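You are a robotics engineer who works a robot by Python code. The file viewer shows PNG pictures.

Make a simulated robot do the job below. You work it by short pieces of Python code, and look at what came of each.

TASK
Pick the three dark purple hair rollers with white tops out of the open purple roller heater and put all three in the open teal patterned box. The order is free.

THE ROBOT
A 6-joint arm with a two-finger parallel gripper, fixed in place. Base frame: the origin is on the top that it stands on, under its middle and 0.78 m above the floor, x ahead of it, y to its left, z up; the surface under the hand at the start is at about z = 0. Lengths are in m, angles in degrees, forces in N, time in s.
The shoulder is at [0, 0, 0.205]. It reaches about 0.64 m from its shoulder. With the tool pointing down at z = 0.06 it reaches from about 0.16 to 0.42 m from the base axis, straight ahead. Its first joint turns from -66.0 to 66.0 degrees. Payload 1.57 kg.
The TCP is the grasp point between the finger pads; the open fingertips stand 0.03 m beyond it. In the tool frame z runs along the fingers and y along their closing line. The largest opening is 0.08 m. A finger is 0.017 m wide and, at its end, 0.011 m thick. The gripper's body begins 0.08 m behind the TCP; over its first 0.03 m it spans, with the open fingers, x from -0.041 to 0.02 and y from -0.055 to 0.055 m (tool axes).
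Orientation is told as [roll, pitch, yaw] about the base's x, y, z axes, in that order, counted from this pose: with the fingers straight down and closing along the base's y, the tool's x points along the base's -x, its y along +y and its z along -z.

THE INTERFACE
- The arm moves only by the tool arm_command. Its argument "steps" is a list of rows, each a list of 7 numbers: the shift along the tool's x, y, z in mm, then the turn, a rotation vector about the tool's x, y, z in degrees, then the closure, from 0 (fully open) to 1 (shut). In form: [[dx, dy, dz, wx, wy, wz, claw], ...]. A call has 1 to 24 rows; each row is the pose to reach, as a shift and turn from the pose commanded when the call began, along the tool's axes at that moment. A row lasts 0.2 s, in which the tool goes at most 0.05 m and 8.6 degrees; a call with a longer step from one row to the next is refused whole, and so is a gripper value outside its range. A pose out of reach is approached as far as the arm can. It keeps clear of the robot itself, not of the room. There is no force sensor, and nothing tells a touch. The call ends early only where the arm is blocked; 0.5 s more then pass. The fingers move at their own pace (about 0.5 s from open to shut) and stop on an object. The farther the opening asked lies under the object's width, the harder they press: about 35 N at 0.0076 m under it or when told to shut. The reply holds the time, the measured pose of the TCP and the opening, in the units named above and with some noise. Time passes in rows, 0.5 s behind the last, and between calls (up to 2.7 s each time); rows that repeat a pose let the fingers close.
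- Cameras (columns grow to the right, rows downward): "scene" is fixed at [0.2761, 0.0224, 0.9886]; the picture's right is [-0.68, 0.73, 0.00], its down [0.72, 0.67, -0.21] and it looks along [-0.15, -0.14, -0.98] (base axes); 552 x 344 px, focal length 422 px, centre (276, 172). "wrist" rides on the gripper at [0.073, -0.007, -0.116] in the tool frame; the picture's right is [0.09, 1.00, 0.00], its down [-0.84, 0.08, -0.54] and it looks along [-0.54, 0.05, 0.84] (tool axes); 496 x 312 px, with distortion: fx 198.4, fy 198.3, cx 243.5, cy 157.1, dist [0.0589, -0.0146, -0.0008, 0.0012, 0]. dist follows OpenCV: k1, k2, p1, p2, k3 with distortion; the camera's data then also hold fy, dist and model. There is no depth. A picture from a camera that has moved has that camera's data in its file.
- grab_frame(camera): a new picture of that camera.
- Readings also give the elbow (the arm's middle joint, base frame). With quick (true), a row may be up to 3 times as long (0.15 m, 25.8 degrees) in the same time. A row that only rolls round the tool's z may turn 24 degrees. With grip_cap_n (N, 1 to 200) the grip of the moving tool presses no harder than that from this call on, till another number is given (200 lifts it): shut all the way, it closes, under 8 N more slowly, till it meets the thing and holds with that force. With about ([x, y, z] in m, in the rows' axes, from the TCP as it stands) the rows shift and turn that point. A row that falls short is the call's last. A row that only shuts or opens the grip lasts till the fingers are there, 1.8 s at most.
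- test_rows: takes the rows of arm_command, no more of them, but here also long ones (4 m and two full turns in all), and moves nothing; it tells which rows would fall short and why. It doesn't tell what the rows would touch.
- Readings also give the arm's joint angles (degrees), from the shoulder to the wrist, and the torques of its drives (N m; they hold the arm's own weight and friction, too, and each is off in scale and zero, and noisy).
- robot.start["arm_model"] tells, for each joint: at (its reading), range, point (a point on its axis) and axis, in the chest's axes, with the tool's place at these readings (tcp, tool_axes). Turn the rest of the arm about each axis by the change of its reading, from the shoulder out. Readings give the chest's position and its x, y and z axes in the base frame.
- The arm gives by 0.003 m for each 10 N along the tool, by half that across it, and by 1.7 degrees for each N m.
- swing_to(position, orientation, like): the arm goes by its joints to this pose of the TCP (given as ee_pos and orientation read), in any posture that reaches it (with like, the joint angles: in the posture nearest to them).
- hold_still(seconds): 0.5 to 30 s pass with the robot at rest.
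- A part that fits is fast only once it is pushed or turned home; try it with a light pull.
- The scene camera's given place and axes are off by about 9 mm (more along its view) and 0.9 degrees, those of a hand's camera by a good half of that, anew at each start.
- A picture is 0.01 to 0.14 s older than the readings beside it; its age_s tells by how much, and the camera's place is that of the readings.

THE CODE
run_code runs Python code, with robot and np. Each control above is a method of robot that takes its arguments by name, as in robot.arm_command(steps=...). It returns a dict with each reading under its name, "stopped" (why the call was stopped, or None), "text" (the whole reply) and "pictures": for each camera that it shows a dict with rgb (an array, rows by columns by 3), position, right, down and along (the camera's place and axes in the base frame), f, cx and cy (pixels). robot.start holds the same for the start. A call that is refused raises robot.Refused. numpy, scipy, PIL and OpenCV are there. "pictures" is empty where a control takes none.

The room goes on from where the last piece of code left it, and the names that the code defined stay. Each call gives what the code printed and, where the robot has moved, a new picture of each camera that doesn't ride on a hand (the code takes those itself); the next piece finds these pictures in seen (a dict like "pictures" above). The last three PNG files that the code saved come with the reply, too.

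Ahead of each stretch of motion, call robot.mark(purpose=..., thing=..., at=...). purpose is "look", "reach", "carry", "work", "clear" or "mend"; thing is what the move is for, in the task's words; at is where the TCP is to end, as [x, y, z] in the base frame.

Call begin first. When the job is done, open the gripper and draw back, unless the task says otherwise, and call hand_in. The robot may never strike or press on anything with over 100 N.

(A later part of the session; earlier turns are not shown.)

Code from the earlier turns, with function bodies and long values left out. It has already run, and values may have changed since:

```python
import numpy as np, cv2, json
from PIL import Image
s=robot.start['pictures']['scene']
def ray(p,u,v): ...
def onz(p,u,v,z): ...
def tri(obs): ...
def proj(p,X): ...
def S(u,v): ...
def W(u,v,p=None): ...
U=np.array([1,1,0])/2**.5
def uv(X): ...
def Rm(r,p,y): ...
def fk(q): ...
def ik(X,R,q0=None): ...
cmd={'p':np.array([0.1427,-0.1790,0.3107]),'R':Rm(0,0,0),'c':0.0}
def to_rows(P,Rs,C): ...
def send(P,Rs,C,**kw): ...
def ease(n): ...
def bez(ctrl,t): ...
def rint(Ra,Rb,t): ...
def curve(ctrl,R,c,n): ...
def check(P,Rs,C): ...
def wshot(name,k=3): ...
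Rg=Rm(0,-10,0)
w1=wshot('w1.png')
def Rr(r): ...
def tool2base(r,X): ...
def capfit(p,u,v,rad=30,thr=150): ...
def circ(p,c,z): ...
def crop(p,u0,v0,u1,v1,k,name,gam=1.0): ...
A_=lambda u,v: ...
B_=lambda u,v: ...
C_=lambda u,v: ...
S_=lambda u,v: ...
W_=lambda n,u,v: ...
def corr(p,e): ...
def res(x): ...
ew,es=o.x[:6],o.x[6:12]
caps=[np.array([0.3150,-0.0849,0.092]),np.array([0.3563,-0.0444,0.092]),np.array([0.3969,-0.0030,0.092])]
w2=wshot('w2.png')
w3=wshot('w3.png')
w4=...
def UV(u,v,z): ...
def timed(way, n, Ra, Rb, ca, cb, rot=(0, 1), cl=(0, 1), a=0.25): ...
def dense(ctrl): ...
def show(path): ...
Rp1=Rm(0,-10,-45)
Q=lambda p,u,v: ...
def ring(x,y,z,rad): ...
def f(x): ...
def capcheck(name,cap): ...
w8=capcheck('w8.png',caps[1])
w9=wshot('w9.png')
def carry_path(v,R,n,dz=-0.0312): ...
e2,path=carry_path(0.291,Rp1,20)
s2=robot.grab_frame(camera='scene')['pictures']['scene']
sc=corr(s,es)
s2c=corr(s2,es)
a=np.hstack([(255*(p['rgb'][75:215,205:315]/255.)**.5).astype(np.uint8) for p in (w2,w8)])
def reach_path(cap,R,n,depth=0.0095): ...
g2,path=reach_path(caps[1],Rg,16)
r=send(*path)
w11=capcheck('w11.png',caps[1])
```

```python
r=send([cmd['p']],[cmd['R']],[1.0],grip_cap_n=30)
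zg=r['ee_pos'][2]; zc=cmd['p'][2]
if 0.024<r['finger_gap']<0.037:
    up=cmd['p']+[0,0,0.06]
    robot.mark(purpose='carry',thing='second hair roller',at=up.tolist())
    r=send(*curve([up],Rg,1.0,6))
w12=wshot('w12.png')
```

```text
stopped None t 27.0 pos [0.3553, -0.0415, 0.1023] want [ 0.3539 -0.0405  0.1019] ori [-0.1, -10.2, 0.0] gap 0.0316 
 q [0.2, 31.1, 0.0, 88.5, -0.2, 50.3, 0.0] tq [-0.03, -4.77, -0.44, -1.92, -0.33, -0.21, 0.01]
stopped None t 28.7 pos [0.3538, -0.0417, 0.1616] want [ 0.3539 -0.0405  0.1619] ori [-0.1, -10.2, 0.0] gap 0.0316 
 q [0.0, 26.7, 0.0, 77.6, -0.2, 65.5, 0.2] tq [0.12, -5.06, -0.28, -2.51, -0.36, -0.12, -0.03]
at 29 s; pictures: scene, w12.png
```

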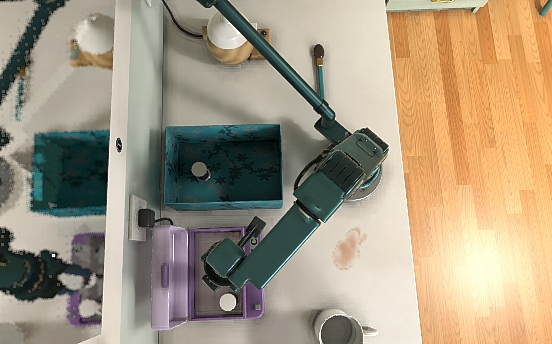

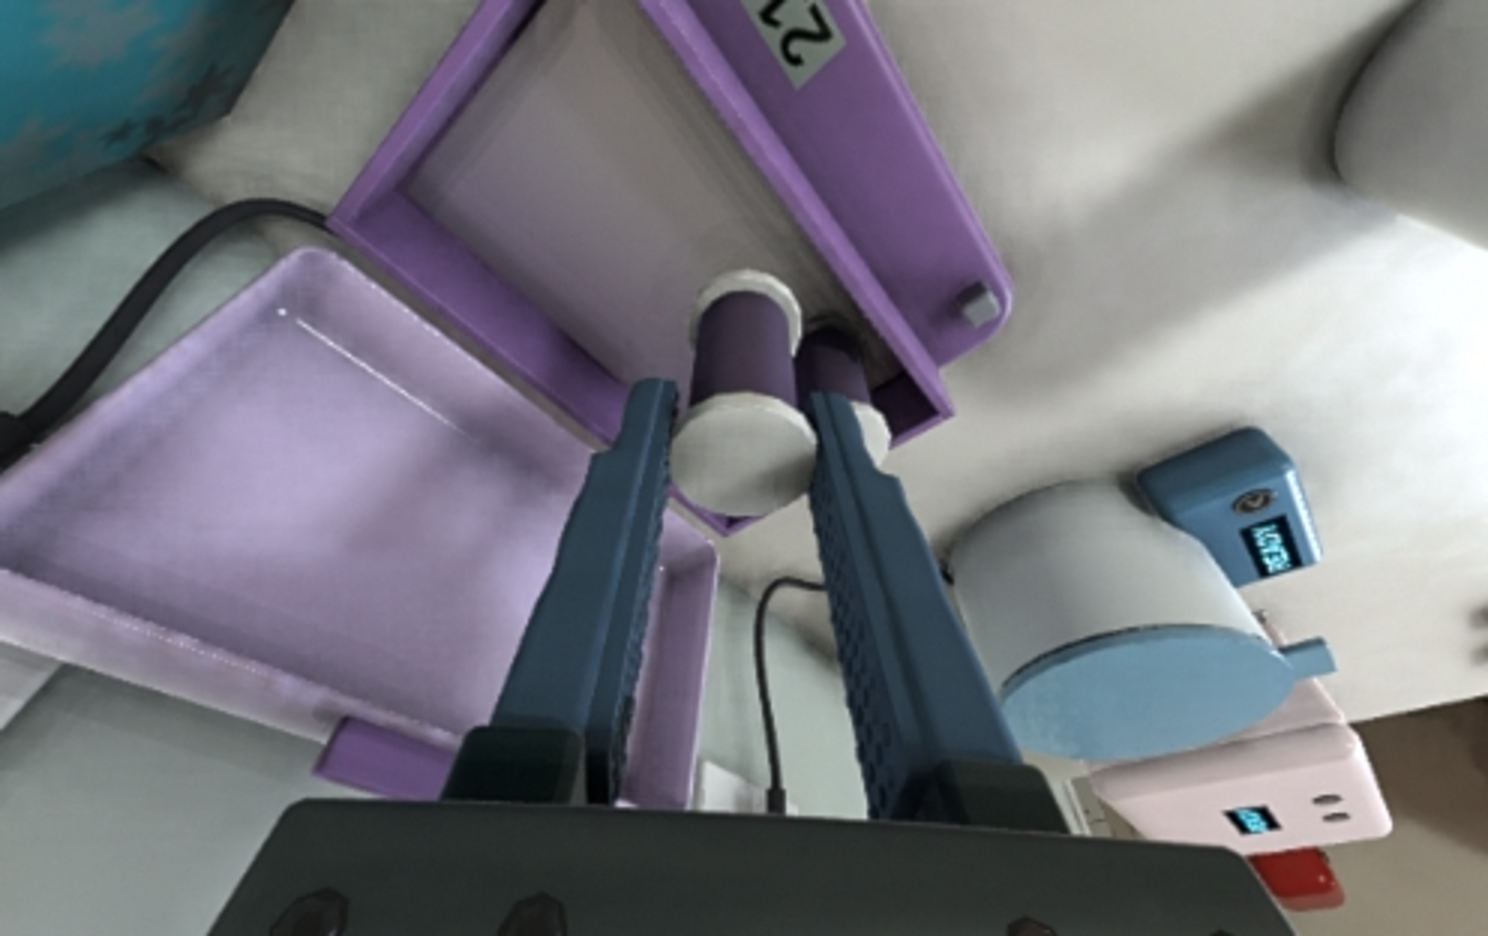

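```python
def carry2(v,R,n,zend):
    end=UV(-0.008,v,zend)
    a=cmd['p']; b=UV(-0.008,v,0.15)
    way=dense([a,a+[0,0,0.075]-0.02*U,b+[0,0,0.105],b])+[end]
    return end,timed(way,n,cmd['R'],R,1,1,rot=(0.0,.75),a=.22)
e2,path=carry2(0.291,Rp1,17,zc-0.0310)
show(path)
robot.mark(purpose='carry',thing='second hair roller',at=e2.tolist())
r=send(*path)
w13=wshot('w13.png')
```

```text
[0.2204 0.2789 0.1656] step 4 turn 0.3 c 1.0
[0.2151 0.279  0.1761] step 12 turn 1.1 c 1.0
[0.2021 0.2795 0.1907] step 20 turn 2.4 c 1.0
[0.1794 0.2806 0.2053] step 27 turn 4.1 c 1.0
[0.1523 0.282  0.2157] step 29 turn 5.2 c 1.0
[0.1237 0.2836 0.2216] step 29 turn 5.7 c 1.0
[0.0947 0.2852 0.2234] step 29 turn 5.9 c 1.0
[0.0657 0.2868 0.2209] step 29 turn 5.8 c 1.0
[0.0377 0.2884 0.213 ] step 29 turn 5.3 c 1.0
[0.013  0.2898 0.1978] step 29 turn 4.6 c 1.0
[-0.0037  0.2907  0.1742] step 29 turn 3.5 c 1.0
[-0.008   0.291   0.1456] step 29 turn 1.0 c 1.0
[-0.008   0.291   0.1187] step 27 turn 0.0 c 1.0
[-0.008   0.291   0.0977] step 21 turn 0.0 c 1.0
[-0.008   0.291   0.0828] step 15 turn 0.0 c 1.0
[-0.008   0.291   0.0738] step 9 turn 0.0 c 1.0
[-0.008   0.291   0.0709] step 3 turn 0.0 c 1.0
every row is in reach
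stopped None t 32.6 pos [0.1995, -0.2128, 0.0711] want [ 0.2001 -0.2114  0.0709] ori [-0.1, -10.1, -45.1] gap 0.0316 
 q [37.8, 20.8, 0.0, 117.0, -2.6, 32.2, 9.2] tq [0.36, -3.35, -0.32, -1.35, -0.2, -0.31, -0.02]
at 33 s; pictures: scene, w13.png
```

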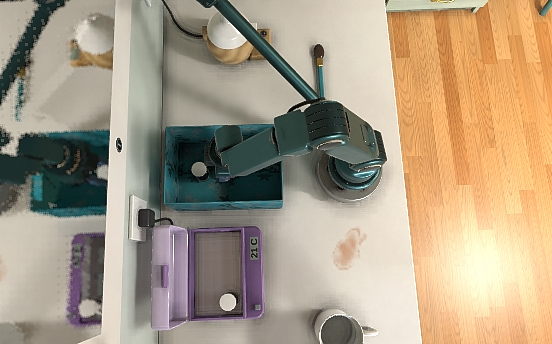

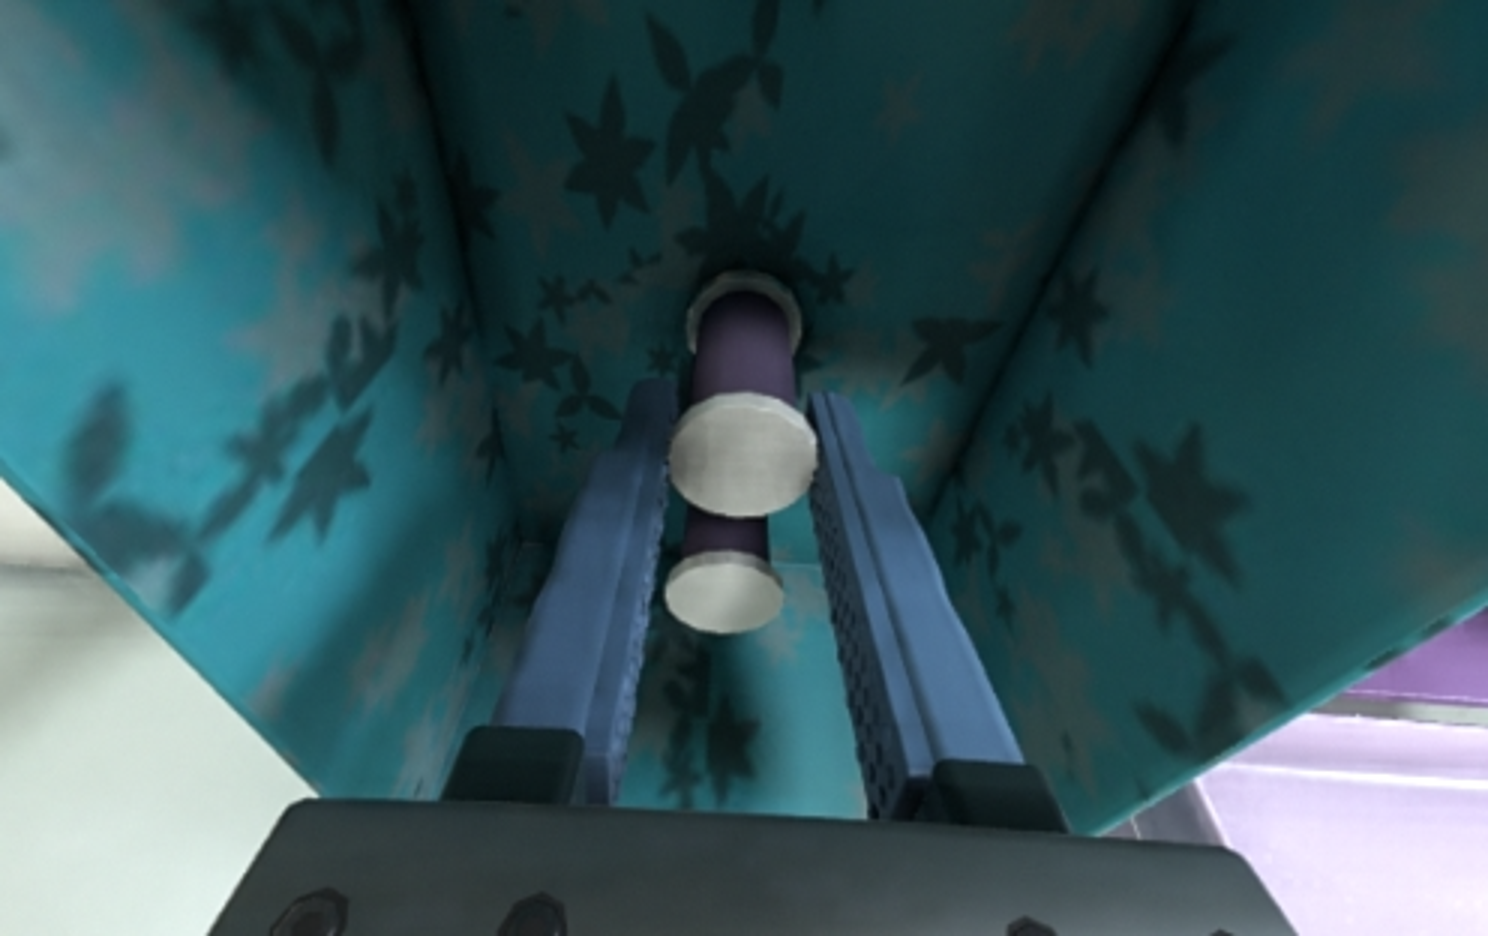

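```python
robot.mark(purpose='clear',thing='second hair roller',at=cmd['p'].tolist())
r=send([cmd['p']],[cmd['R']],[0.3])
w14=wshot('w14.png')
cw=lambda p:corr(p,ew)
for nm,obs in {'lid tab':[W(1302,640,cw(w4)),W(1335,657,cw(w12)),W(1452,795,cw(w11)),W(1354,722,cw(w1))],'lid left':[W(1020,690,cw(w4)),W(1000,715,cw(w12))],'display':[W(1252,550,cw(w4)),W(1272,548,cw(w12)),W(1358,645,cw(w11)),W(1295,612,cw(w1))]}.items():
    X,e=tri(obs);print(nm,X,uv(X),e)
Rg3=Rm(0,-12,0)
caps[2]=np.array([0.3973,-0.0028,0.092])
g3,path=reach_path(caps[2],Rg3,18)
show(path)
q=np.array(r['joint angles'])
for p,R,c in zip(*path):
    q,e=ik(p,R,q);print(q,e)
```

```text
stopped None t 33.1 pos [0.1994, -0.2128, 0.0711] want [ 0.2001 -0.2114  0.0709] ori [-0.1, -10.1, -45.1] gap 0.0557 
 q [37.8, 20.8, 0.0, 117.0, -2.6, 32.1, 9.2] tq [-0.08, -3.77, -0.29, -1.71, -0.28, -0.17, 0.03]
lid tab [0.4931 0.2407 0.0999] [0.5189 0.1785 0.0999] [0.0014, 0.0014, 0.0007, 0.0007]
lid left [0.5341 0.0987 0.1193] [0.4475 0.3079 0.1193] [0.0015, 0.0015]
display [0.4945 0.2572 0.0337] [0.5315 0.1678 0.0337] [0.0015, 0.0013, 0.0012, 0.0003]
[-0.008   0.291   0.0752] step 4 turn 0.0 c 0.3
[-0.008  0.291  0.088] step 13 turn 0.0 c 0.3
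[-0.008   0.291   0.1094] step 21 turn 0.0 c 0.3
[-0.0019  0.2904  0.1377] step 29 turn 0.3 c 0.3
[0.017  0.2884 0.1614] step 30 turn 3.2 c 0.3
[0.0427 0.2858 0.1777] step 31 turn 4.3 c 0.3
[0.0713 0.283  0.1883] step 31 turn 5.1 c 0.3
[0.1012 0.2802 0.1947] step 31 turn 5.6 c 0.3
[0.1315 0.2776 0.1977] step 31 turn 5.8 c 0.3
[0.1621 0.2751 0.1975] step 31 turn 5.7 c 0.3
[0.1925 0.273  0.1941] step 31 turn 5.3 c 0.3
[0.2222 0.2714 0.1868] step 31 turn 4.6 c 0.3
[0.2498 0.2709 0.1737] step 31 turn 3.7 c 0.3
[0.2691 0.2724 0.1525] step 29 turn 1.6 c 0.3
[0.274  0.2755 0.1305] step 23 turn 0.0 c 0.3
[0.2764 0.2779 0.1145] step 16 turn 0.0 c 0.3
[0.2778 0.2793 0.1049] step 10 turn 0.0 c 0.3
[0.2783 0.2798 0.1018] step 3 turn 0.0 c 0.3
every row is in reach
[ 37.6  20.2   0.  116.7  -2.3  33.2   9.2] 0.0
[ 37.6  18.2   0.  115.2  -2.1  36.8   8.9] 0.0
[ 37.6  15.2   0.  112.2  -1.9  42.7   8.6] 0.0
[ 36.3  11.9   0.  107.7  -1.9  50.5   9.5] 0.0
[ 32.4   9.5   0.  103.6  -1.8  56.9  10. ] 0.0
[ 27.2   8.4   0.  100.2  -1.9  61.3  10.9] 0.0
[21.6  8.4  0.  96.9 -2.  64.2 11.4] 0.0
[16.   9.6  0.  93.6 -2.  66.2 11.3] 0.0
[10.9 11.6  0.  90.  -1.9 67.4 10.6] 0.0
[ 6.1 14.6  0.  86.  -1.7 68.2  9.6] 0.0
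[ 1.9 18.4  0.  81.6 -1.6 68.6  8.4] 0.0
[-1.7 22.9  0.  76.9 -1.4 68.6  7.4] 0.0
[-4.7 28.   0.  72.5 -1.4 67.6  6.7] 0.0
[-6.5 32.7  0.  70.8 -1.5 64.6  7. ] 0.0
[-6.6 35.3  0.  72.7 -1.6 60.   7.2] 0.0
[-6.5 37.3  0.  74.  -1.6 56.8  7.2] 0.0
[-6.5 38.6  0.  74.6 -1.6 54.9  7.3] 0.0
[-6.5 39.   0.  74.7 -1.6 54.3  7.3] 0.0
at 33 s; pictures: scene, w14.png
```

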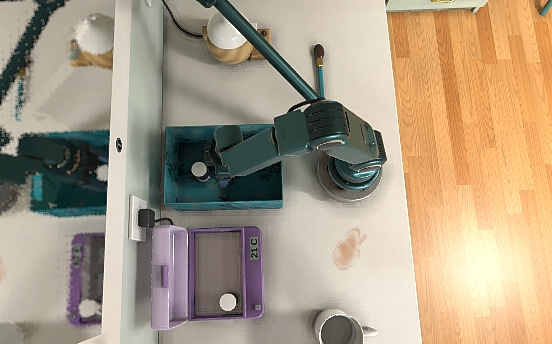

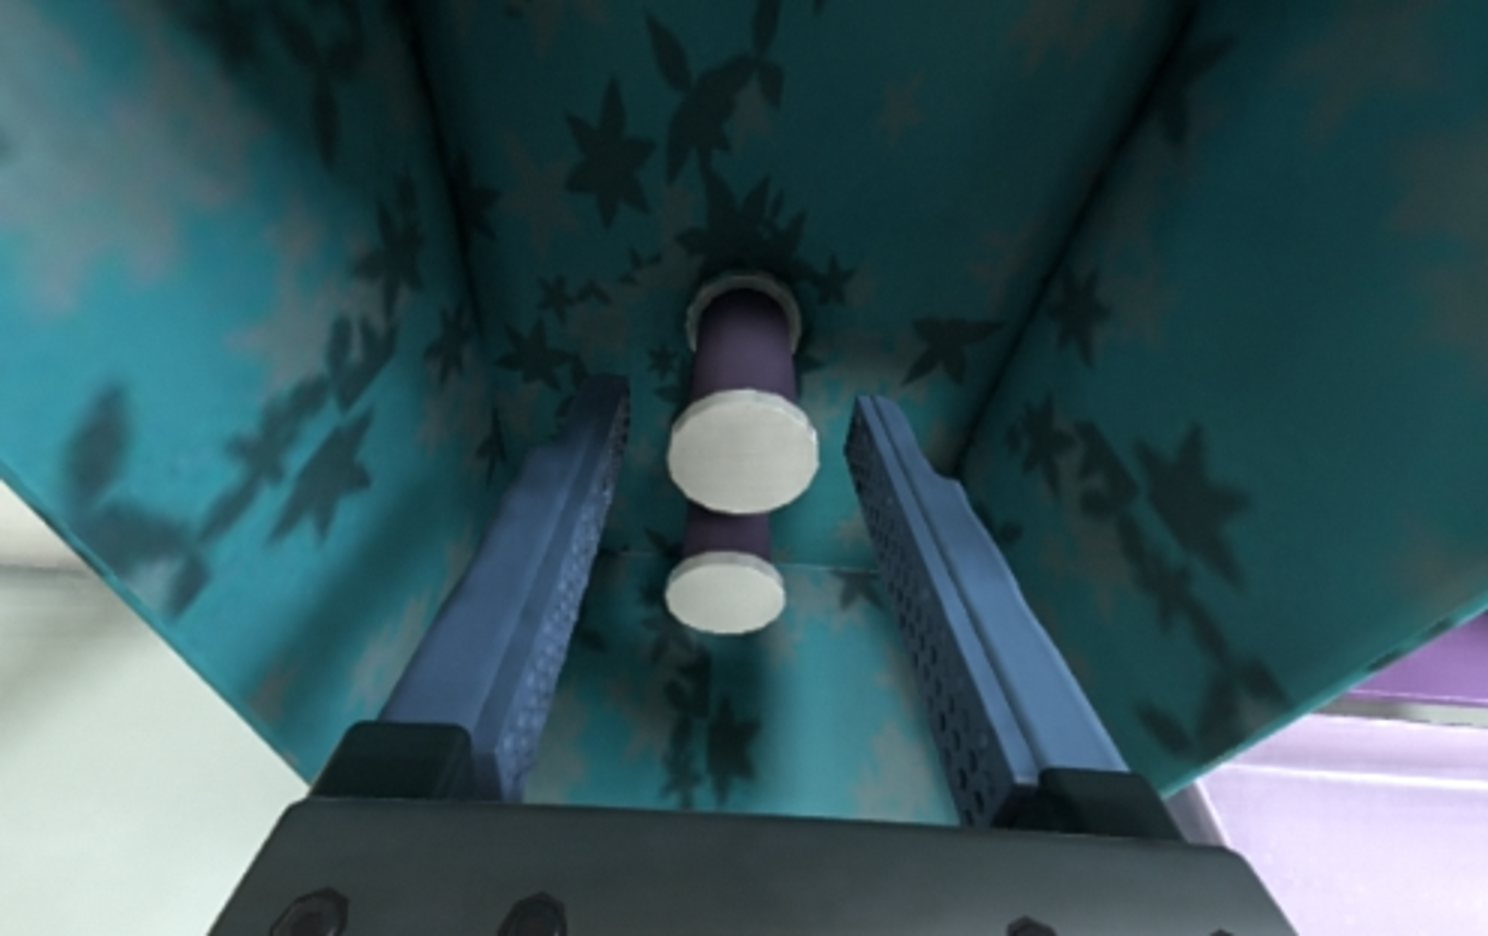

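```python
robot.mark(purpose='reach',thing='third hair roller',at=g3.tolist())
r=send(*path);print(g3)
w15=capcheck('w15.png',caps[2])
```

```text
stopped None t 37.1 pos [0.3939, -0.0042, 0.1012] want [ 0.3946 -0.0011  0.1018] ori [-0.2, -12.1, -0.1] gap 0.0557 
 q [-6.2, 39.0, 0.0, 74.9, -1.9, 54.0, 7.3] tq [0.23, -5.01, -0.36, -1.81, -0.34, -0.32, -0.01]
[ 0.3953 -0.0028  0.1013]
cap [0.4128 0.0129 0.0367] in tool frame [-0.0165  0.0171  0.0129]
at 37 s; pictures: scene, w15.png
```

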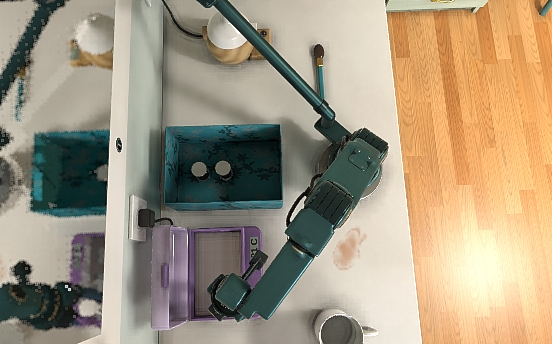

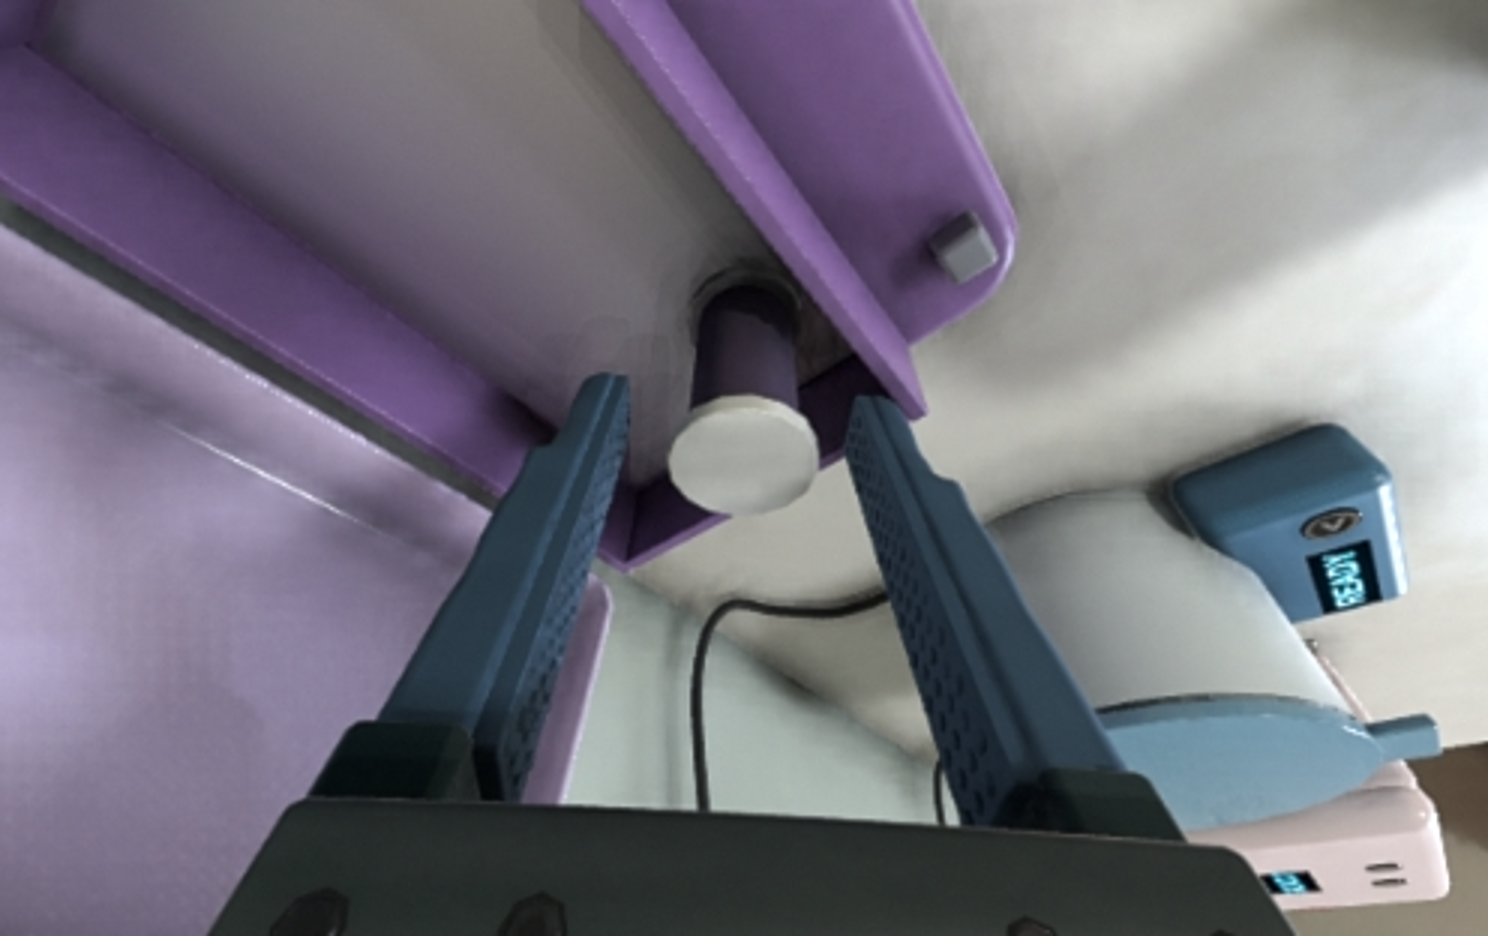

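```python
r=send([cmd['p']],[cmd['R']],[1.0],grip_cap_n=30)
zg=r['ee_pos'][2]; zc=cmd['p'][2]
if 0.024<r['finger_gap']<0.037:
    up=cmd['p']+[0,0,0.06]
    robot.mark(purpose='carry',thing='third hair roller',at=up.tolist())
    r=send(*curve([up],Rg3,1.0,6))
w16=wshot('w16.png')
Rp3=Rm(0,-12,-45)
e3,path=carry2(0.240,Rp3,19,zg-0.0314)
show(path)
q=np.array(r['joint angles'])
for p,R,c in zip(*path):
    q,e=ik(p,R,q)
print(q,e)
camp=e3+Rp3@np.array([0.073,-0.007,-0.116]);print('camera at end',uv(camp))
```

```text
stopped None t 38.5 pos [0.3936, -0.0036, 0.0998] want [ 0.3946 -0.0011  0.1018] ori [-0.4, -12.4, -0.1] gap 0.0316 
 q [-6.4, 38.8, 0.0, 75.3, -2.0, 53.7, 7.5] tq [0.11, -5.07, -0.39, -2.48, -0.29, -0.15, -0.02]
stopped None t 40.2 pos [0.3952, -0.0022, 0.1624] want [ 0.3946 -0.0011  0.1618] ori [-0.2, -12.3, -0.1] gap 0.0316 
 q [-6.4, 36.2, 0.0, 62.0, -1.7, 69.7, 6.9] tq [0.04, -5.84, -0.34, -2.54, -0.43, -0.15, 0.01]
[0.2771 0.2798 0.1653] step 4 turn 0.3 c 1.0
[0.272  0.2794 0.1748] step 11 turn 0.9 c 1.0
[0.2595 0.278  0.1876] step 18 turn 1.8 c 1.0
[0.2382 0.2753 0.2007] step 25 turn 3.1 c 1.0
[0.2105 0.2716 0.2113] step 30 turn 4.3 c 1.0
[0.1816 0.2676 0.2182] step 30 turn 4.9 c 1.0
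[0.1521 0.2634 0.2222] step 30 turn 5.2 c 1.0
[0.1225 0.2592 0.2234] step 30 turn 5.3 c 1.0
[0.0928 0.2549 0.2218] step 30 turn 5.1 c 1.0
[0.0635 0.2506 0.2168] step 30 turn 4.8 c 1.0
[0.0354 0.2464 0.2074] step 30 turn 4.2 c 1.0
[0.0105 0.2428 0.1913] step 30 turn 3.4 c 1.0
[-0.0056  0.2404  0.1664] step 30 turn 1.8 c 1.0
[-0.008   0.24    0.1372] step 29 turn 0.0 c 1.0
[-0.008   0.24    0.1124] step 25 turn 0.0 c 1.0
[-0.008   0.24    0.0931] step 19 turn 0.0 c 1.0
[-0.008   0.24    0.0793] step 14 turn 0.0 c 1.0
[-0.008   0.24    0.0711] step 8 turn 0.0 c 1.0
[-0.008   0.24    0.0684] step 3 turn 0.0 c 1.0
every row is in reach
[ 35.5  10.    0.  136.7  -5.4  21.5  14.3] 0.0
camera at end [-0.015   0.1445  0.1667]
at 40 s; pictures: scene, w16.png
```

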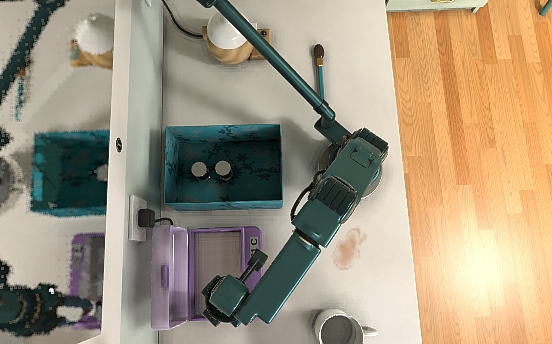

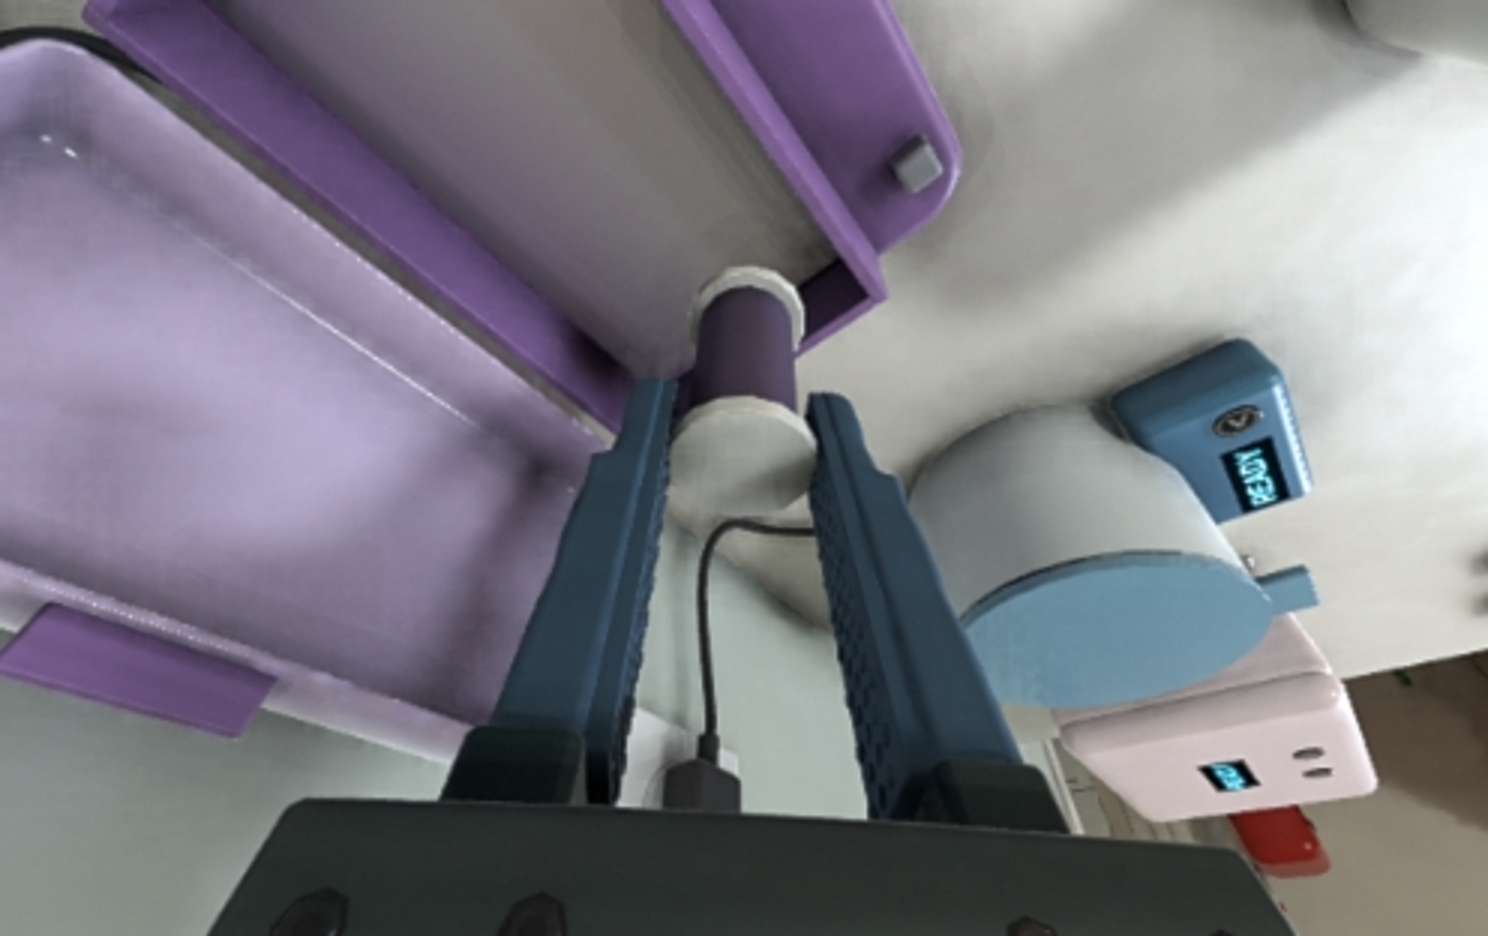

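```python
e3,path=carry2(0.241,Rp3,19,0.0703)
robot.mark(purpose='carry',thing='third hair roller',at=e3.tolist())
r=send(*path)
w17=wshot('w17.png')
```

```text
stopped None t 44.4 pos [0.1659, -0.1771, 0.0704] want [ 0.1648 -0.1761  0.0703] ori [-0.2, -12.2, -45.0] gap 0.0316 
 q [35.5, 9.8, 0.0, 136.2, -5.8, 22.1, 14.6] tq [-0.16, -2.54, -0.33, -0.84, -0.3, -0.19, 0.05]
at 44 s; pictures: scene, w17.png
```

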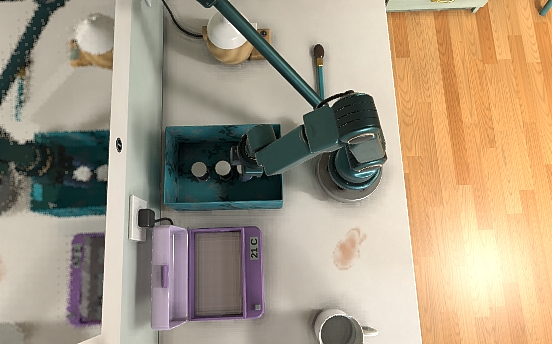

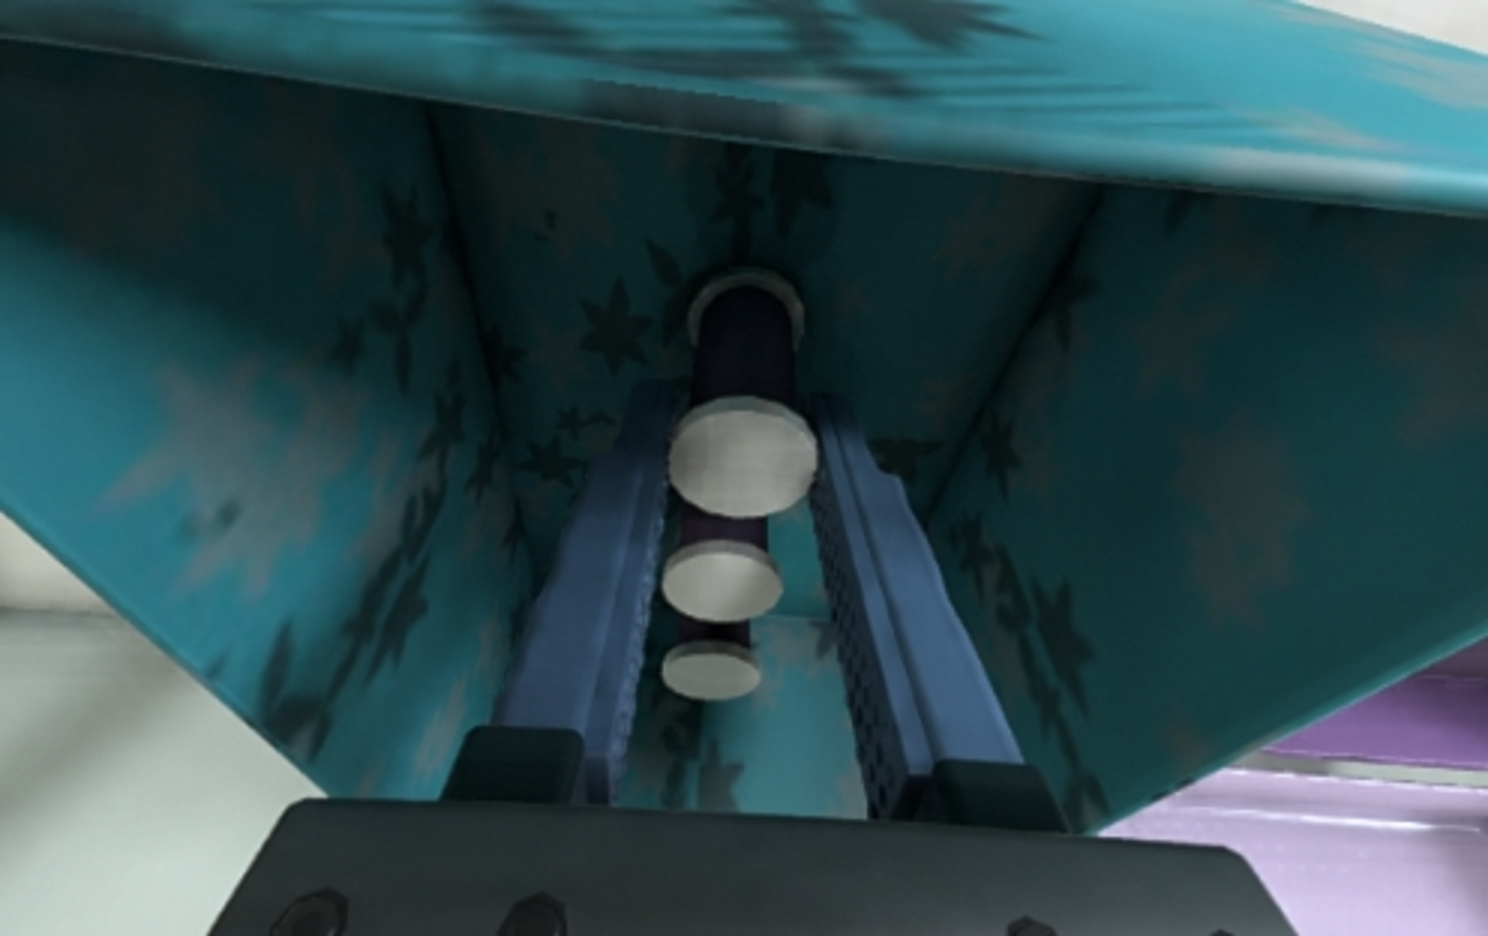

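```python
top=UV(-0.008,0.235,0.25)
robot.mark(purpose='clear',thing='third hair roller',at=top.tolist())
P,Rs,C=timed([cmd['p'],cmd['p']+[0,0,0.05],top],8,cmd['R'],cmd['R'],0.3,0.0,cl=(.25,.9),a=.35)
path=([cmd['p']]+P,[cmd['R']]+Rs,[0.3]+C)
print(robot.test_rows(steps=to_rows(*path))['text'])
r=send(*path)
w18=wshot('w18.png')
s3=robot.grab_frame(camera='scene')['pictures']['scene']
Image.fromarray(np.hstack([s['rgb'][0:344,130:400],s3['rgb'][0:344,130:400]])).resize((540*3,344*3),Image.BICUBIC).save('cmp.png')
```

```text
every row is in reach
stopped None t 47.0 pos [0.1615, -0.1711, 0.2502] want [ 0.1605 -0.1718  0.25  ] ori [-0.1, -12.3, -45.0] gap 0.0799 
 q [34.6, -7.8, 0.0, 97.4, -2.4, 78.3, 10.7] tq [0.08, -2.08, -0.34, -2.33, -0.41, -0.13, -0.02]
at 47 s; pictures: scene, w18.png, cmp.png
```

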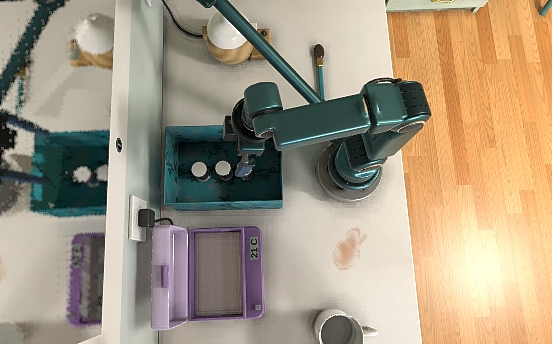

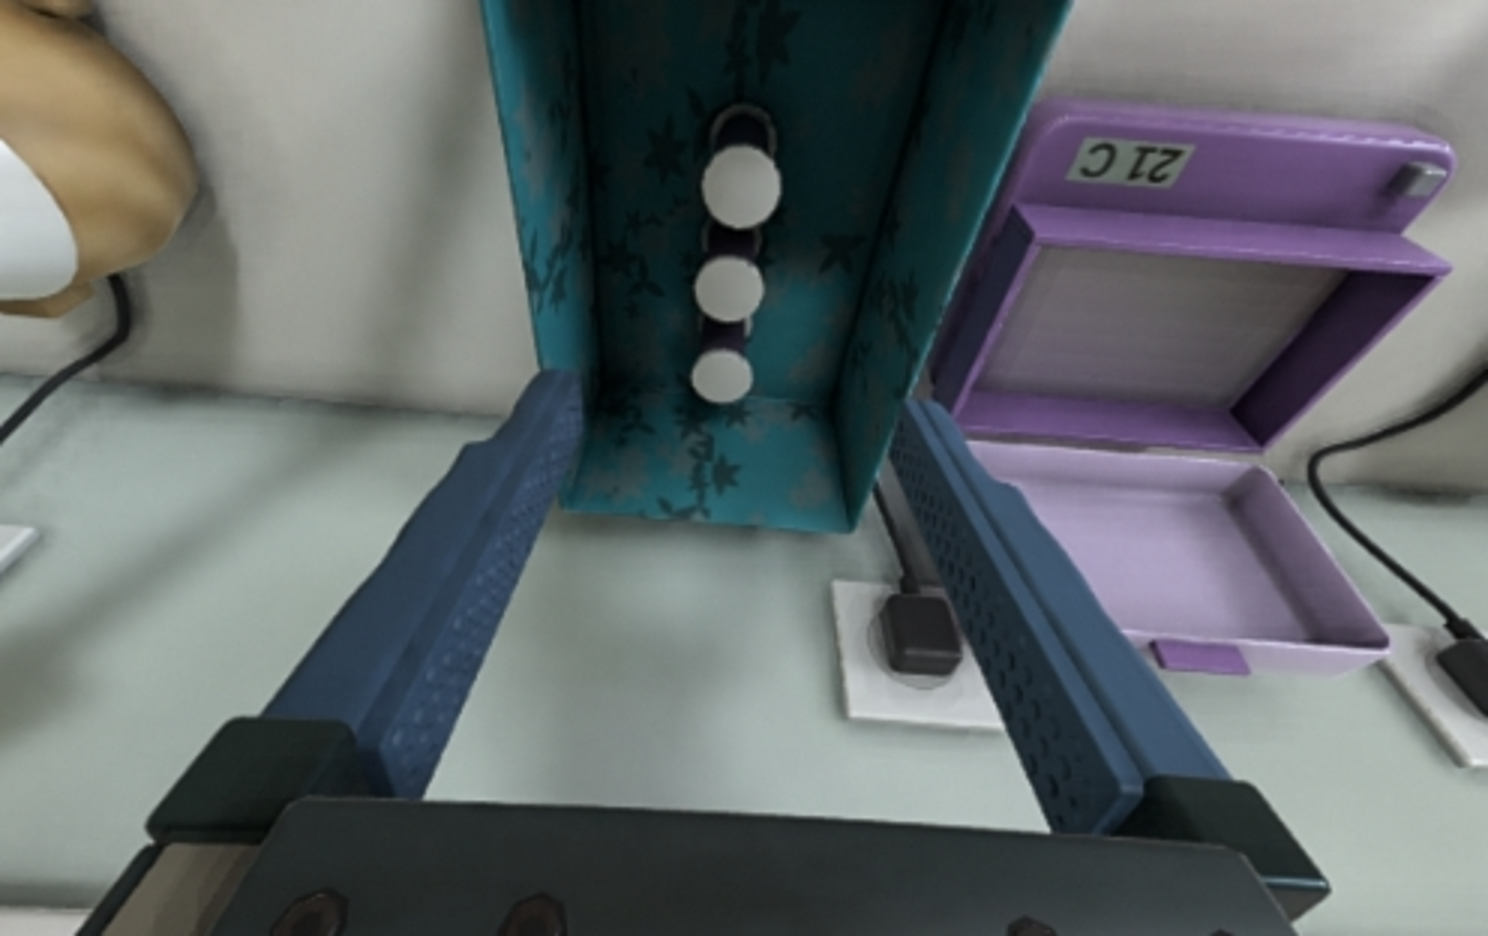

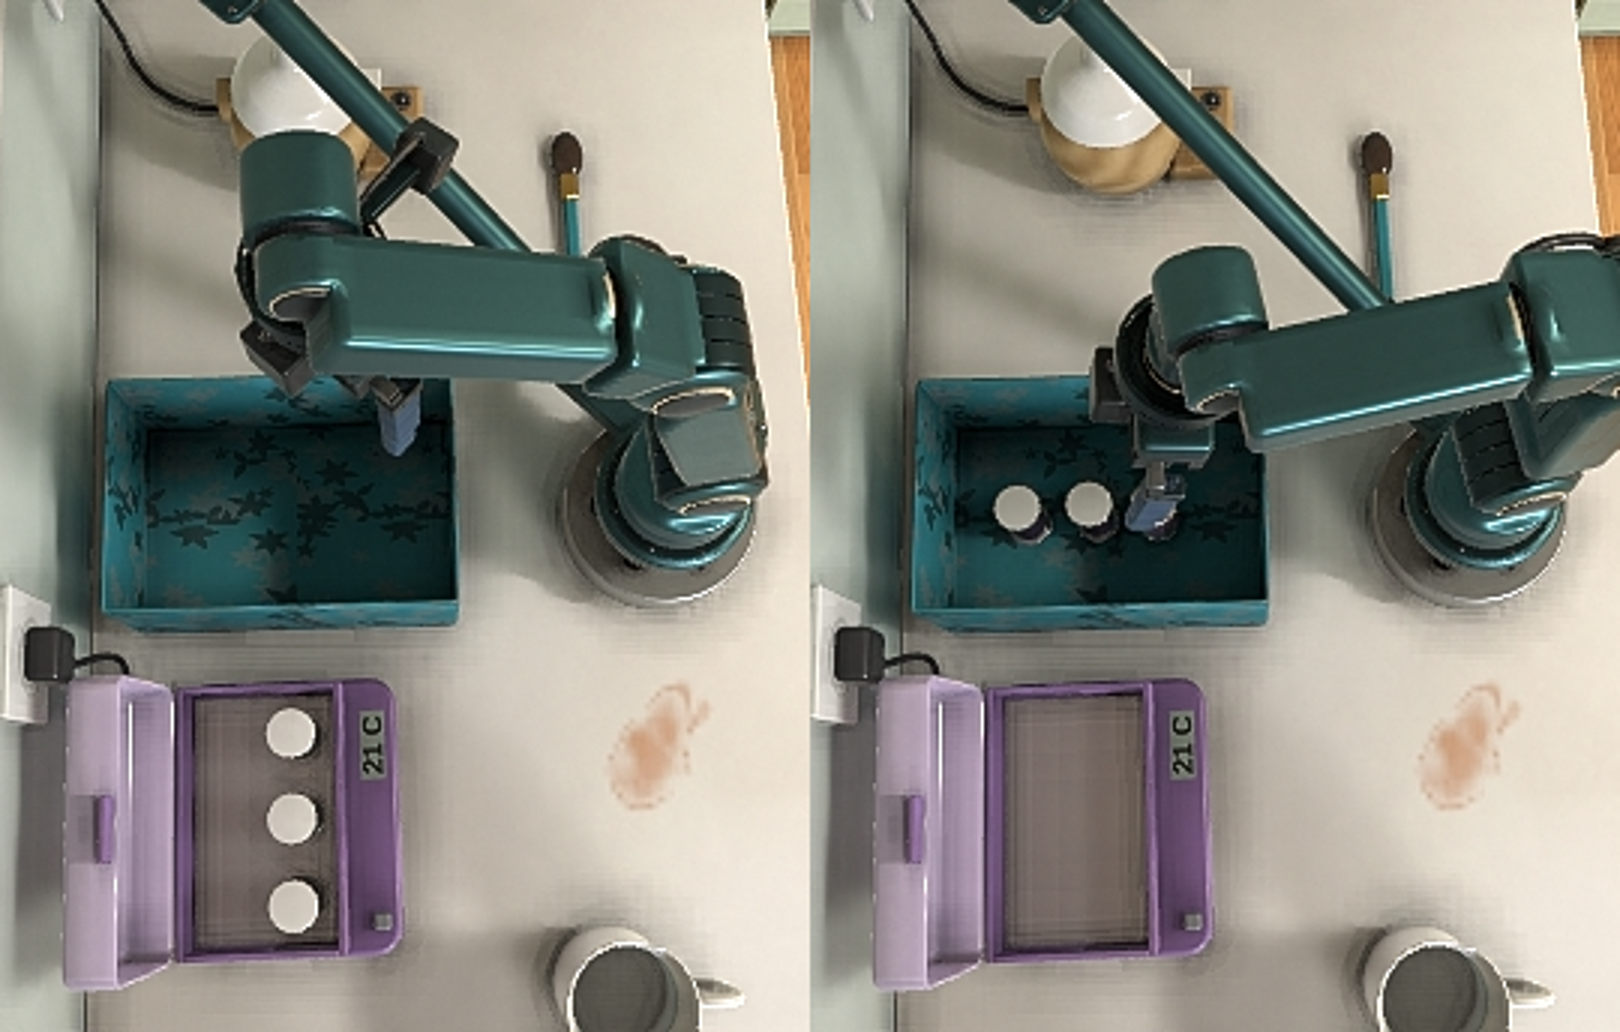

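Request:
hand_in()

```text
Handed in.
```

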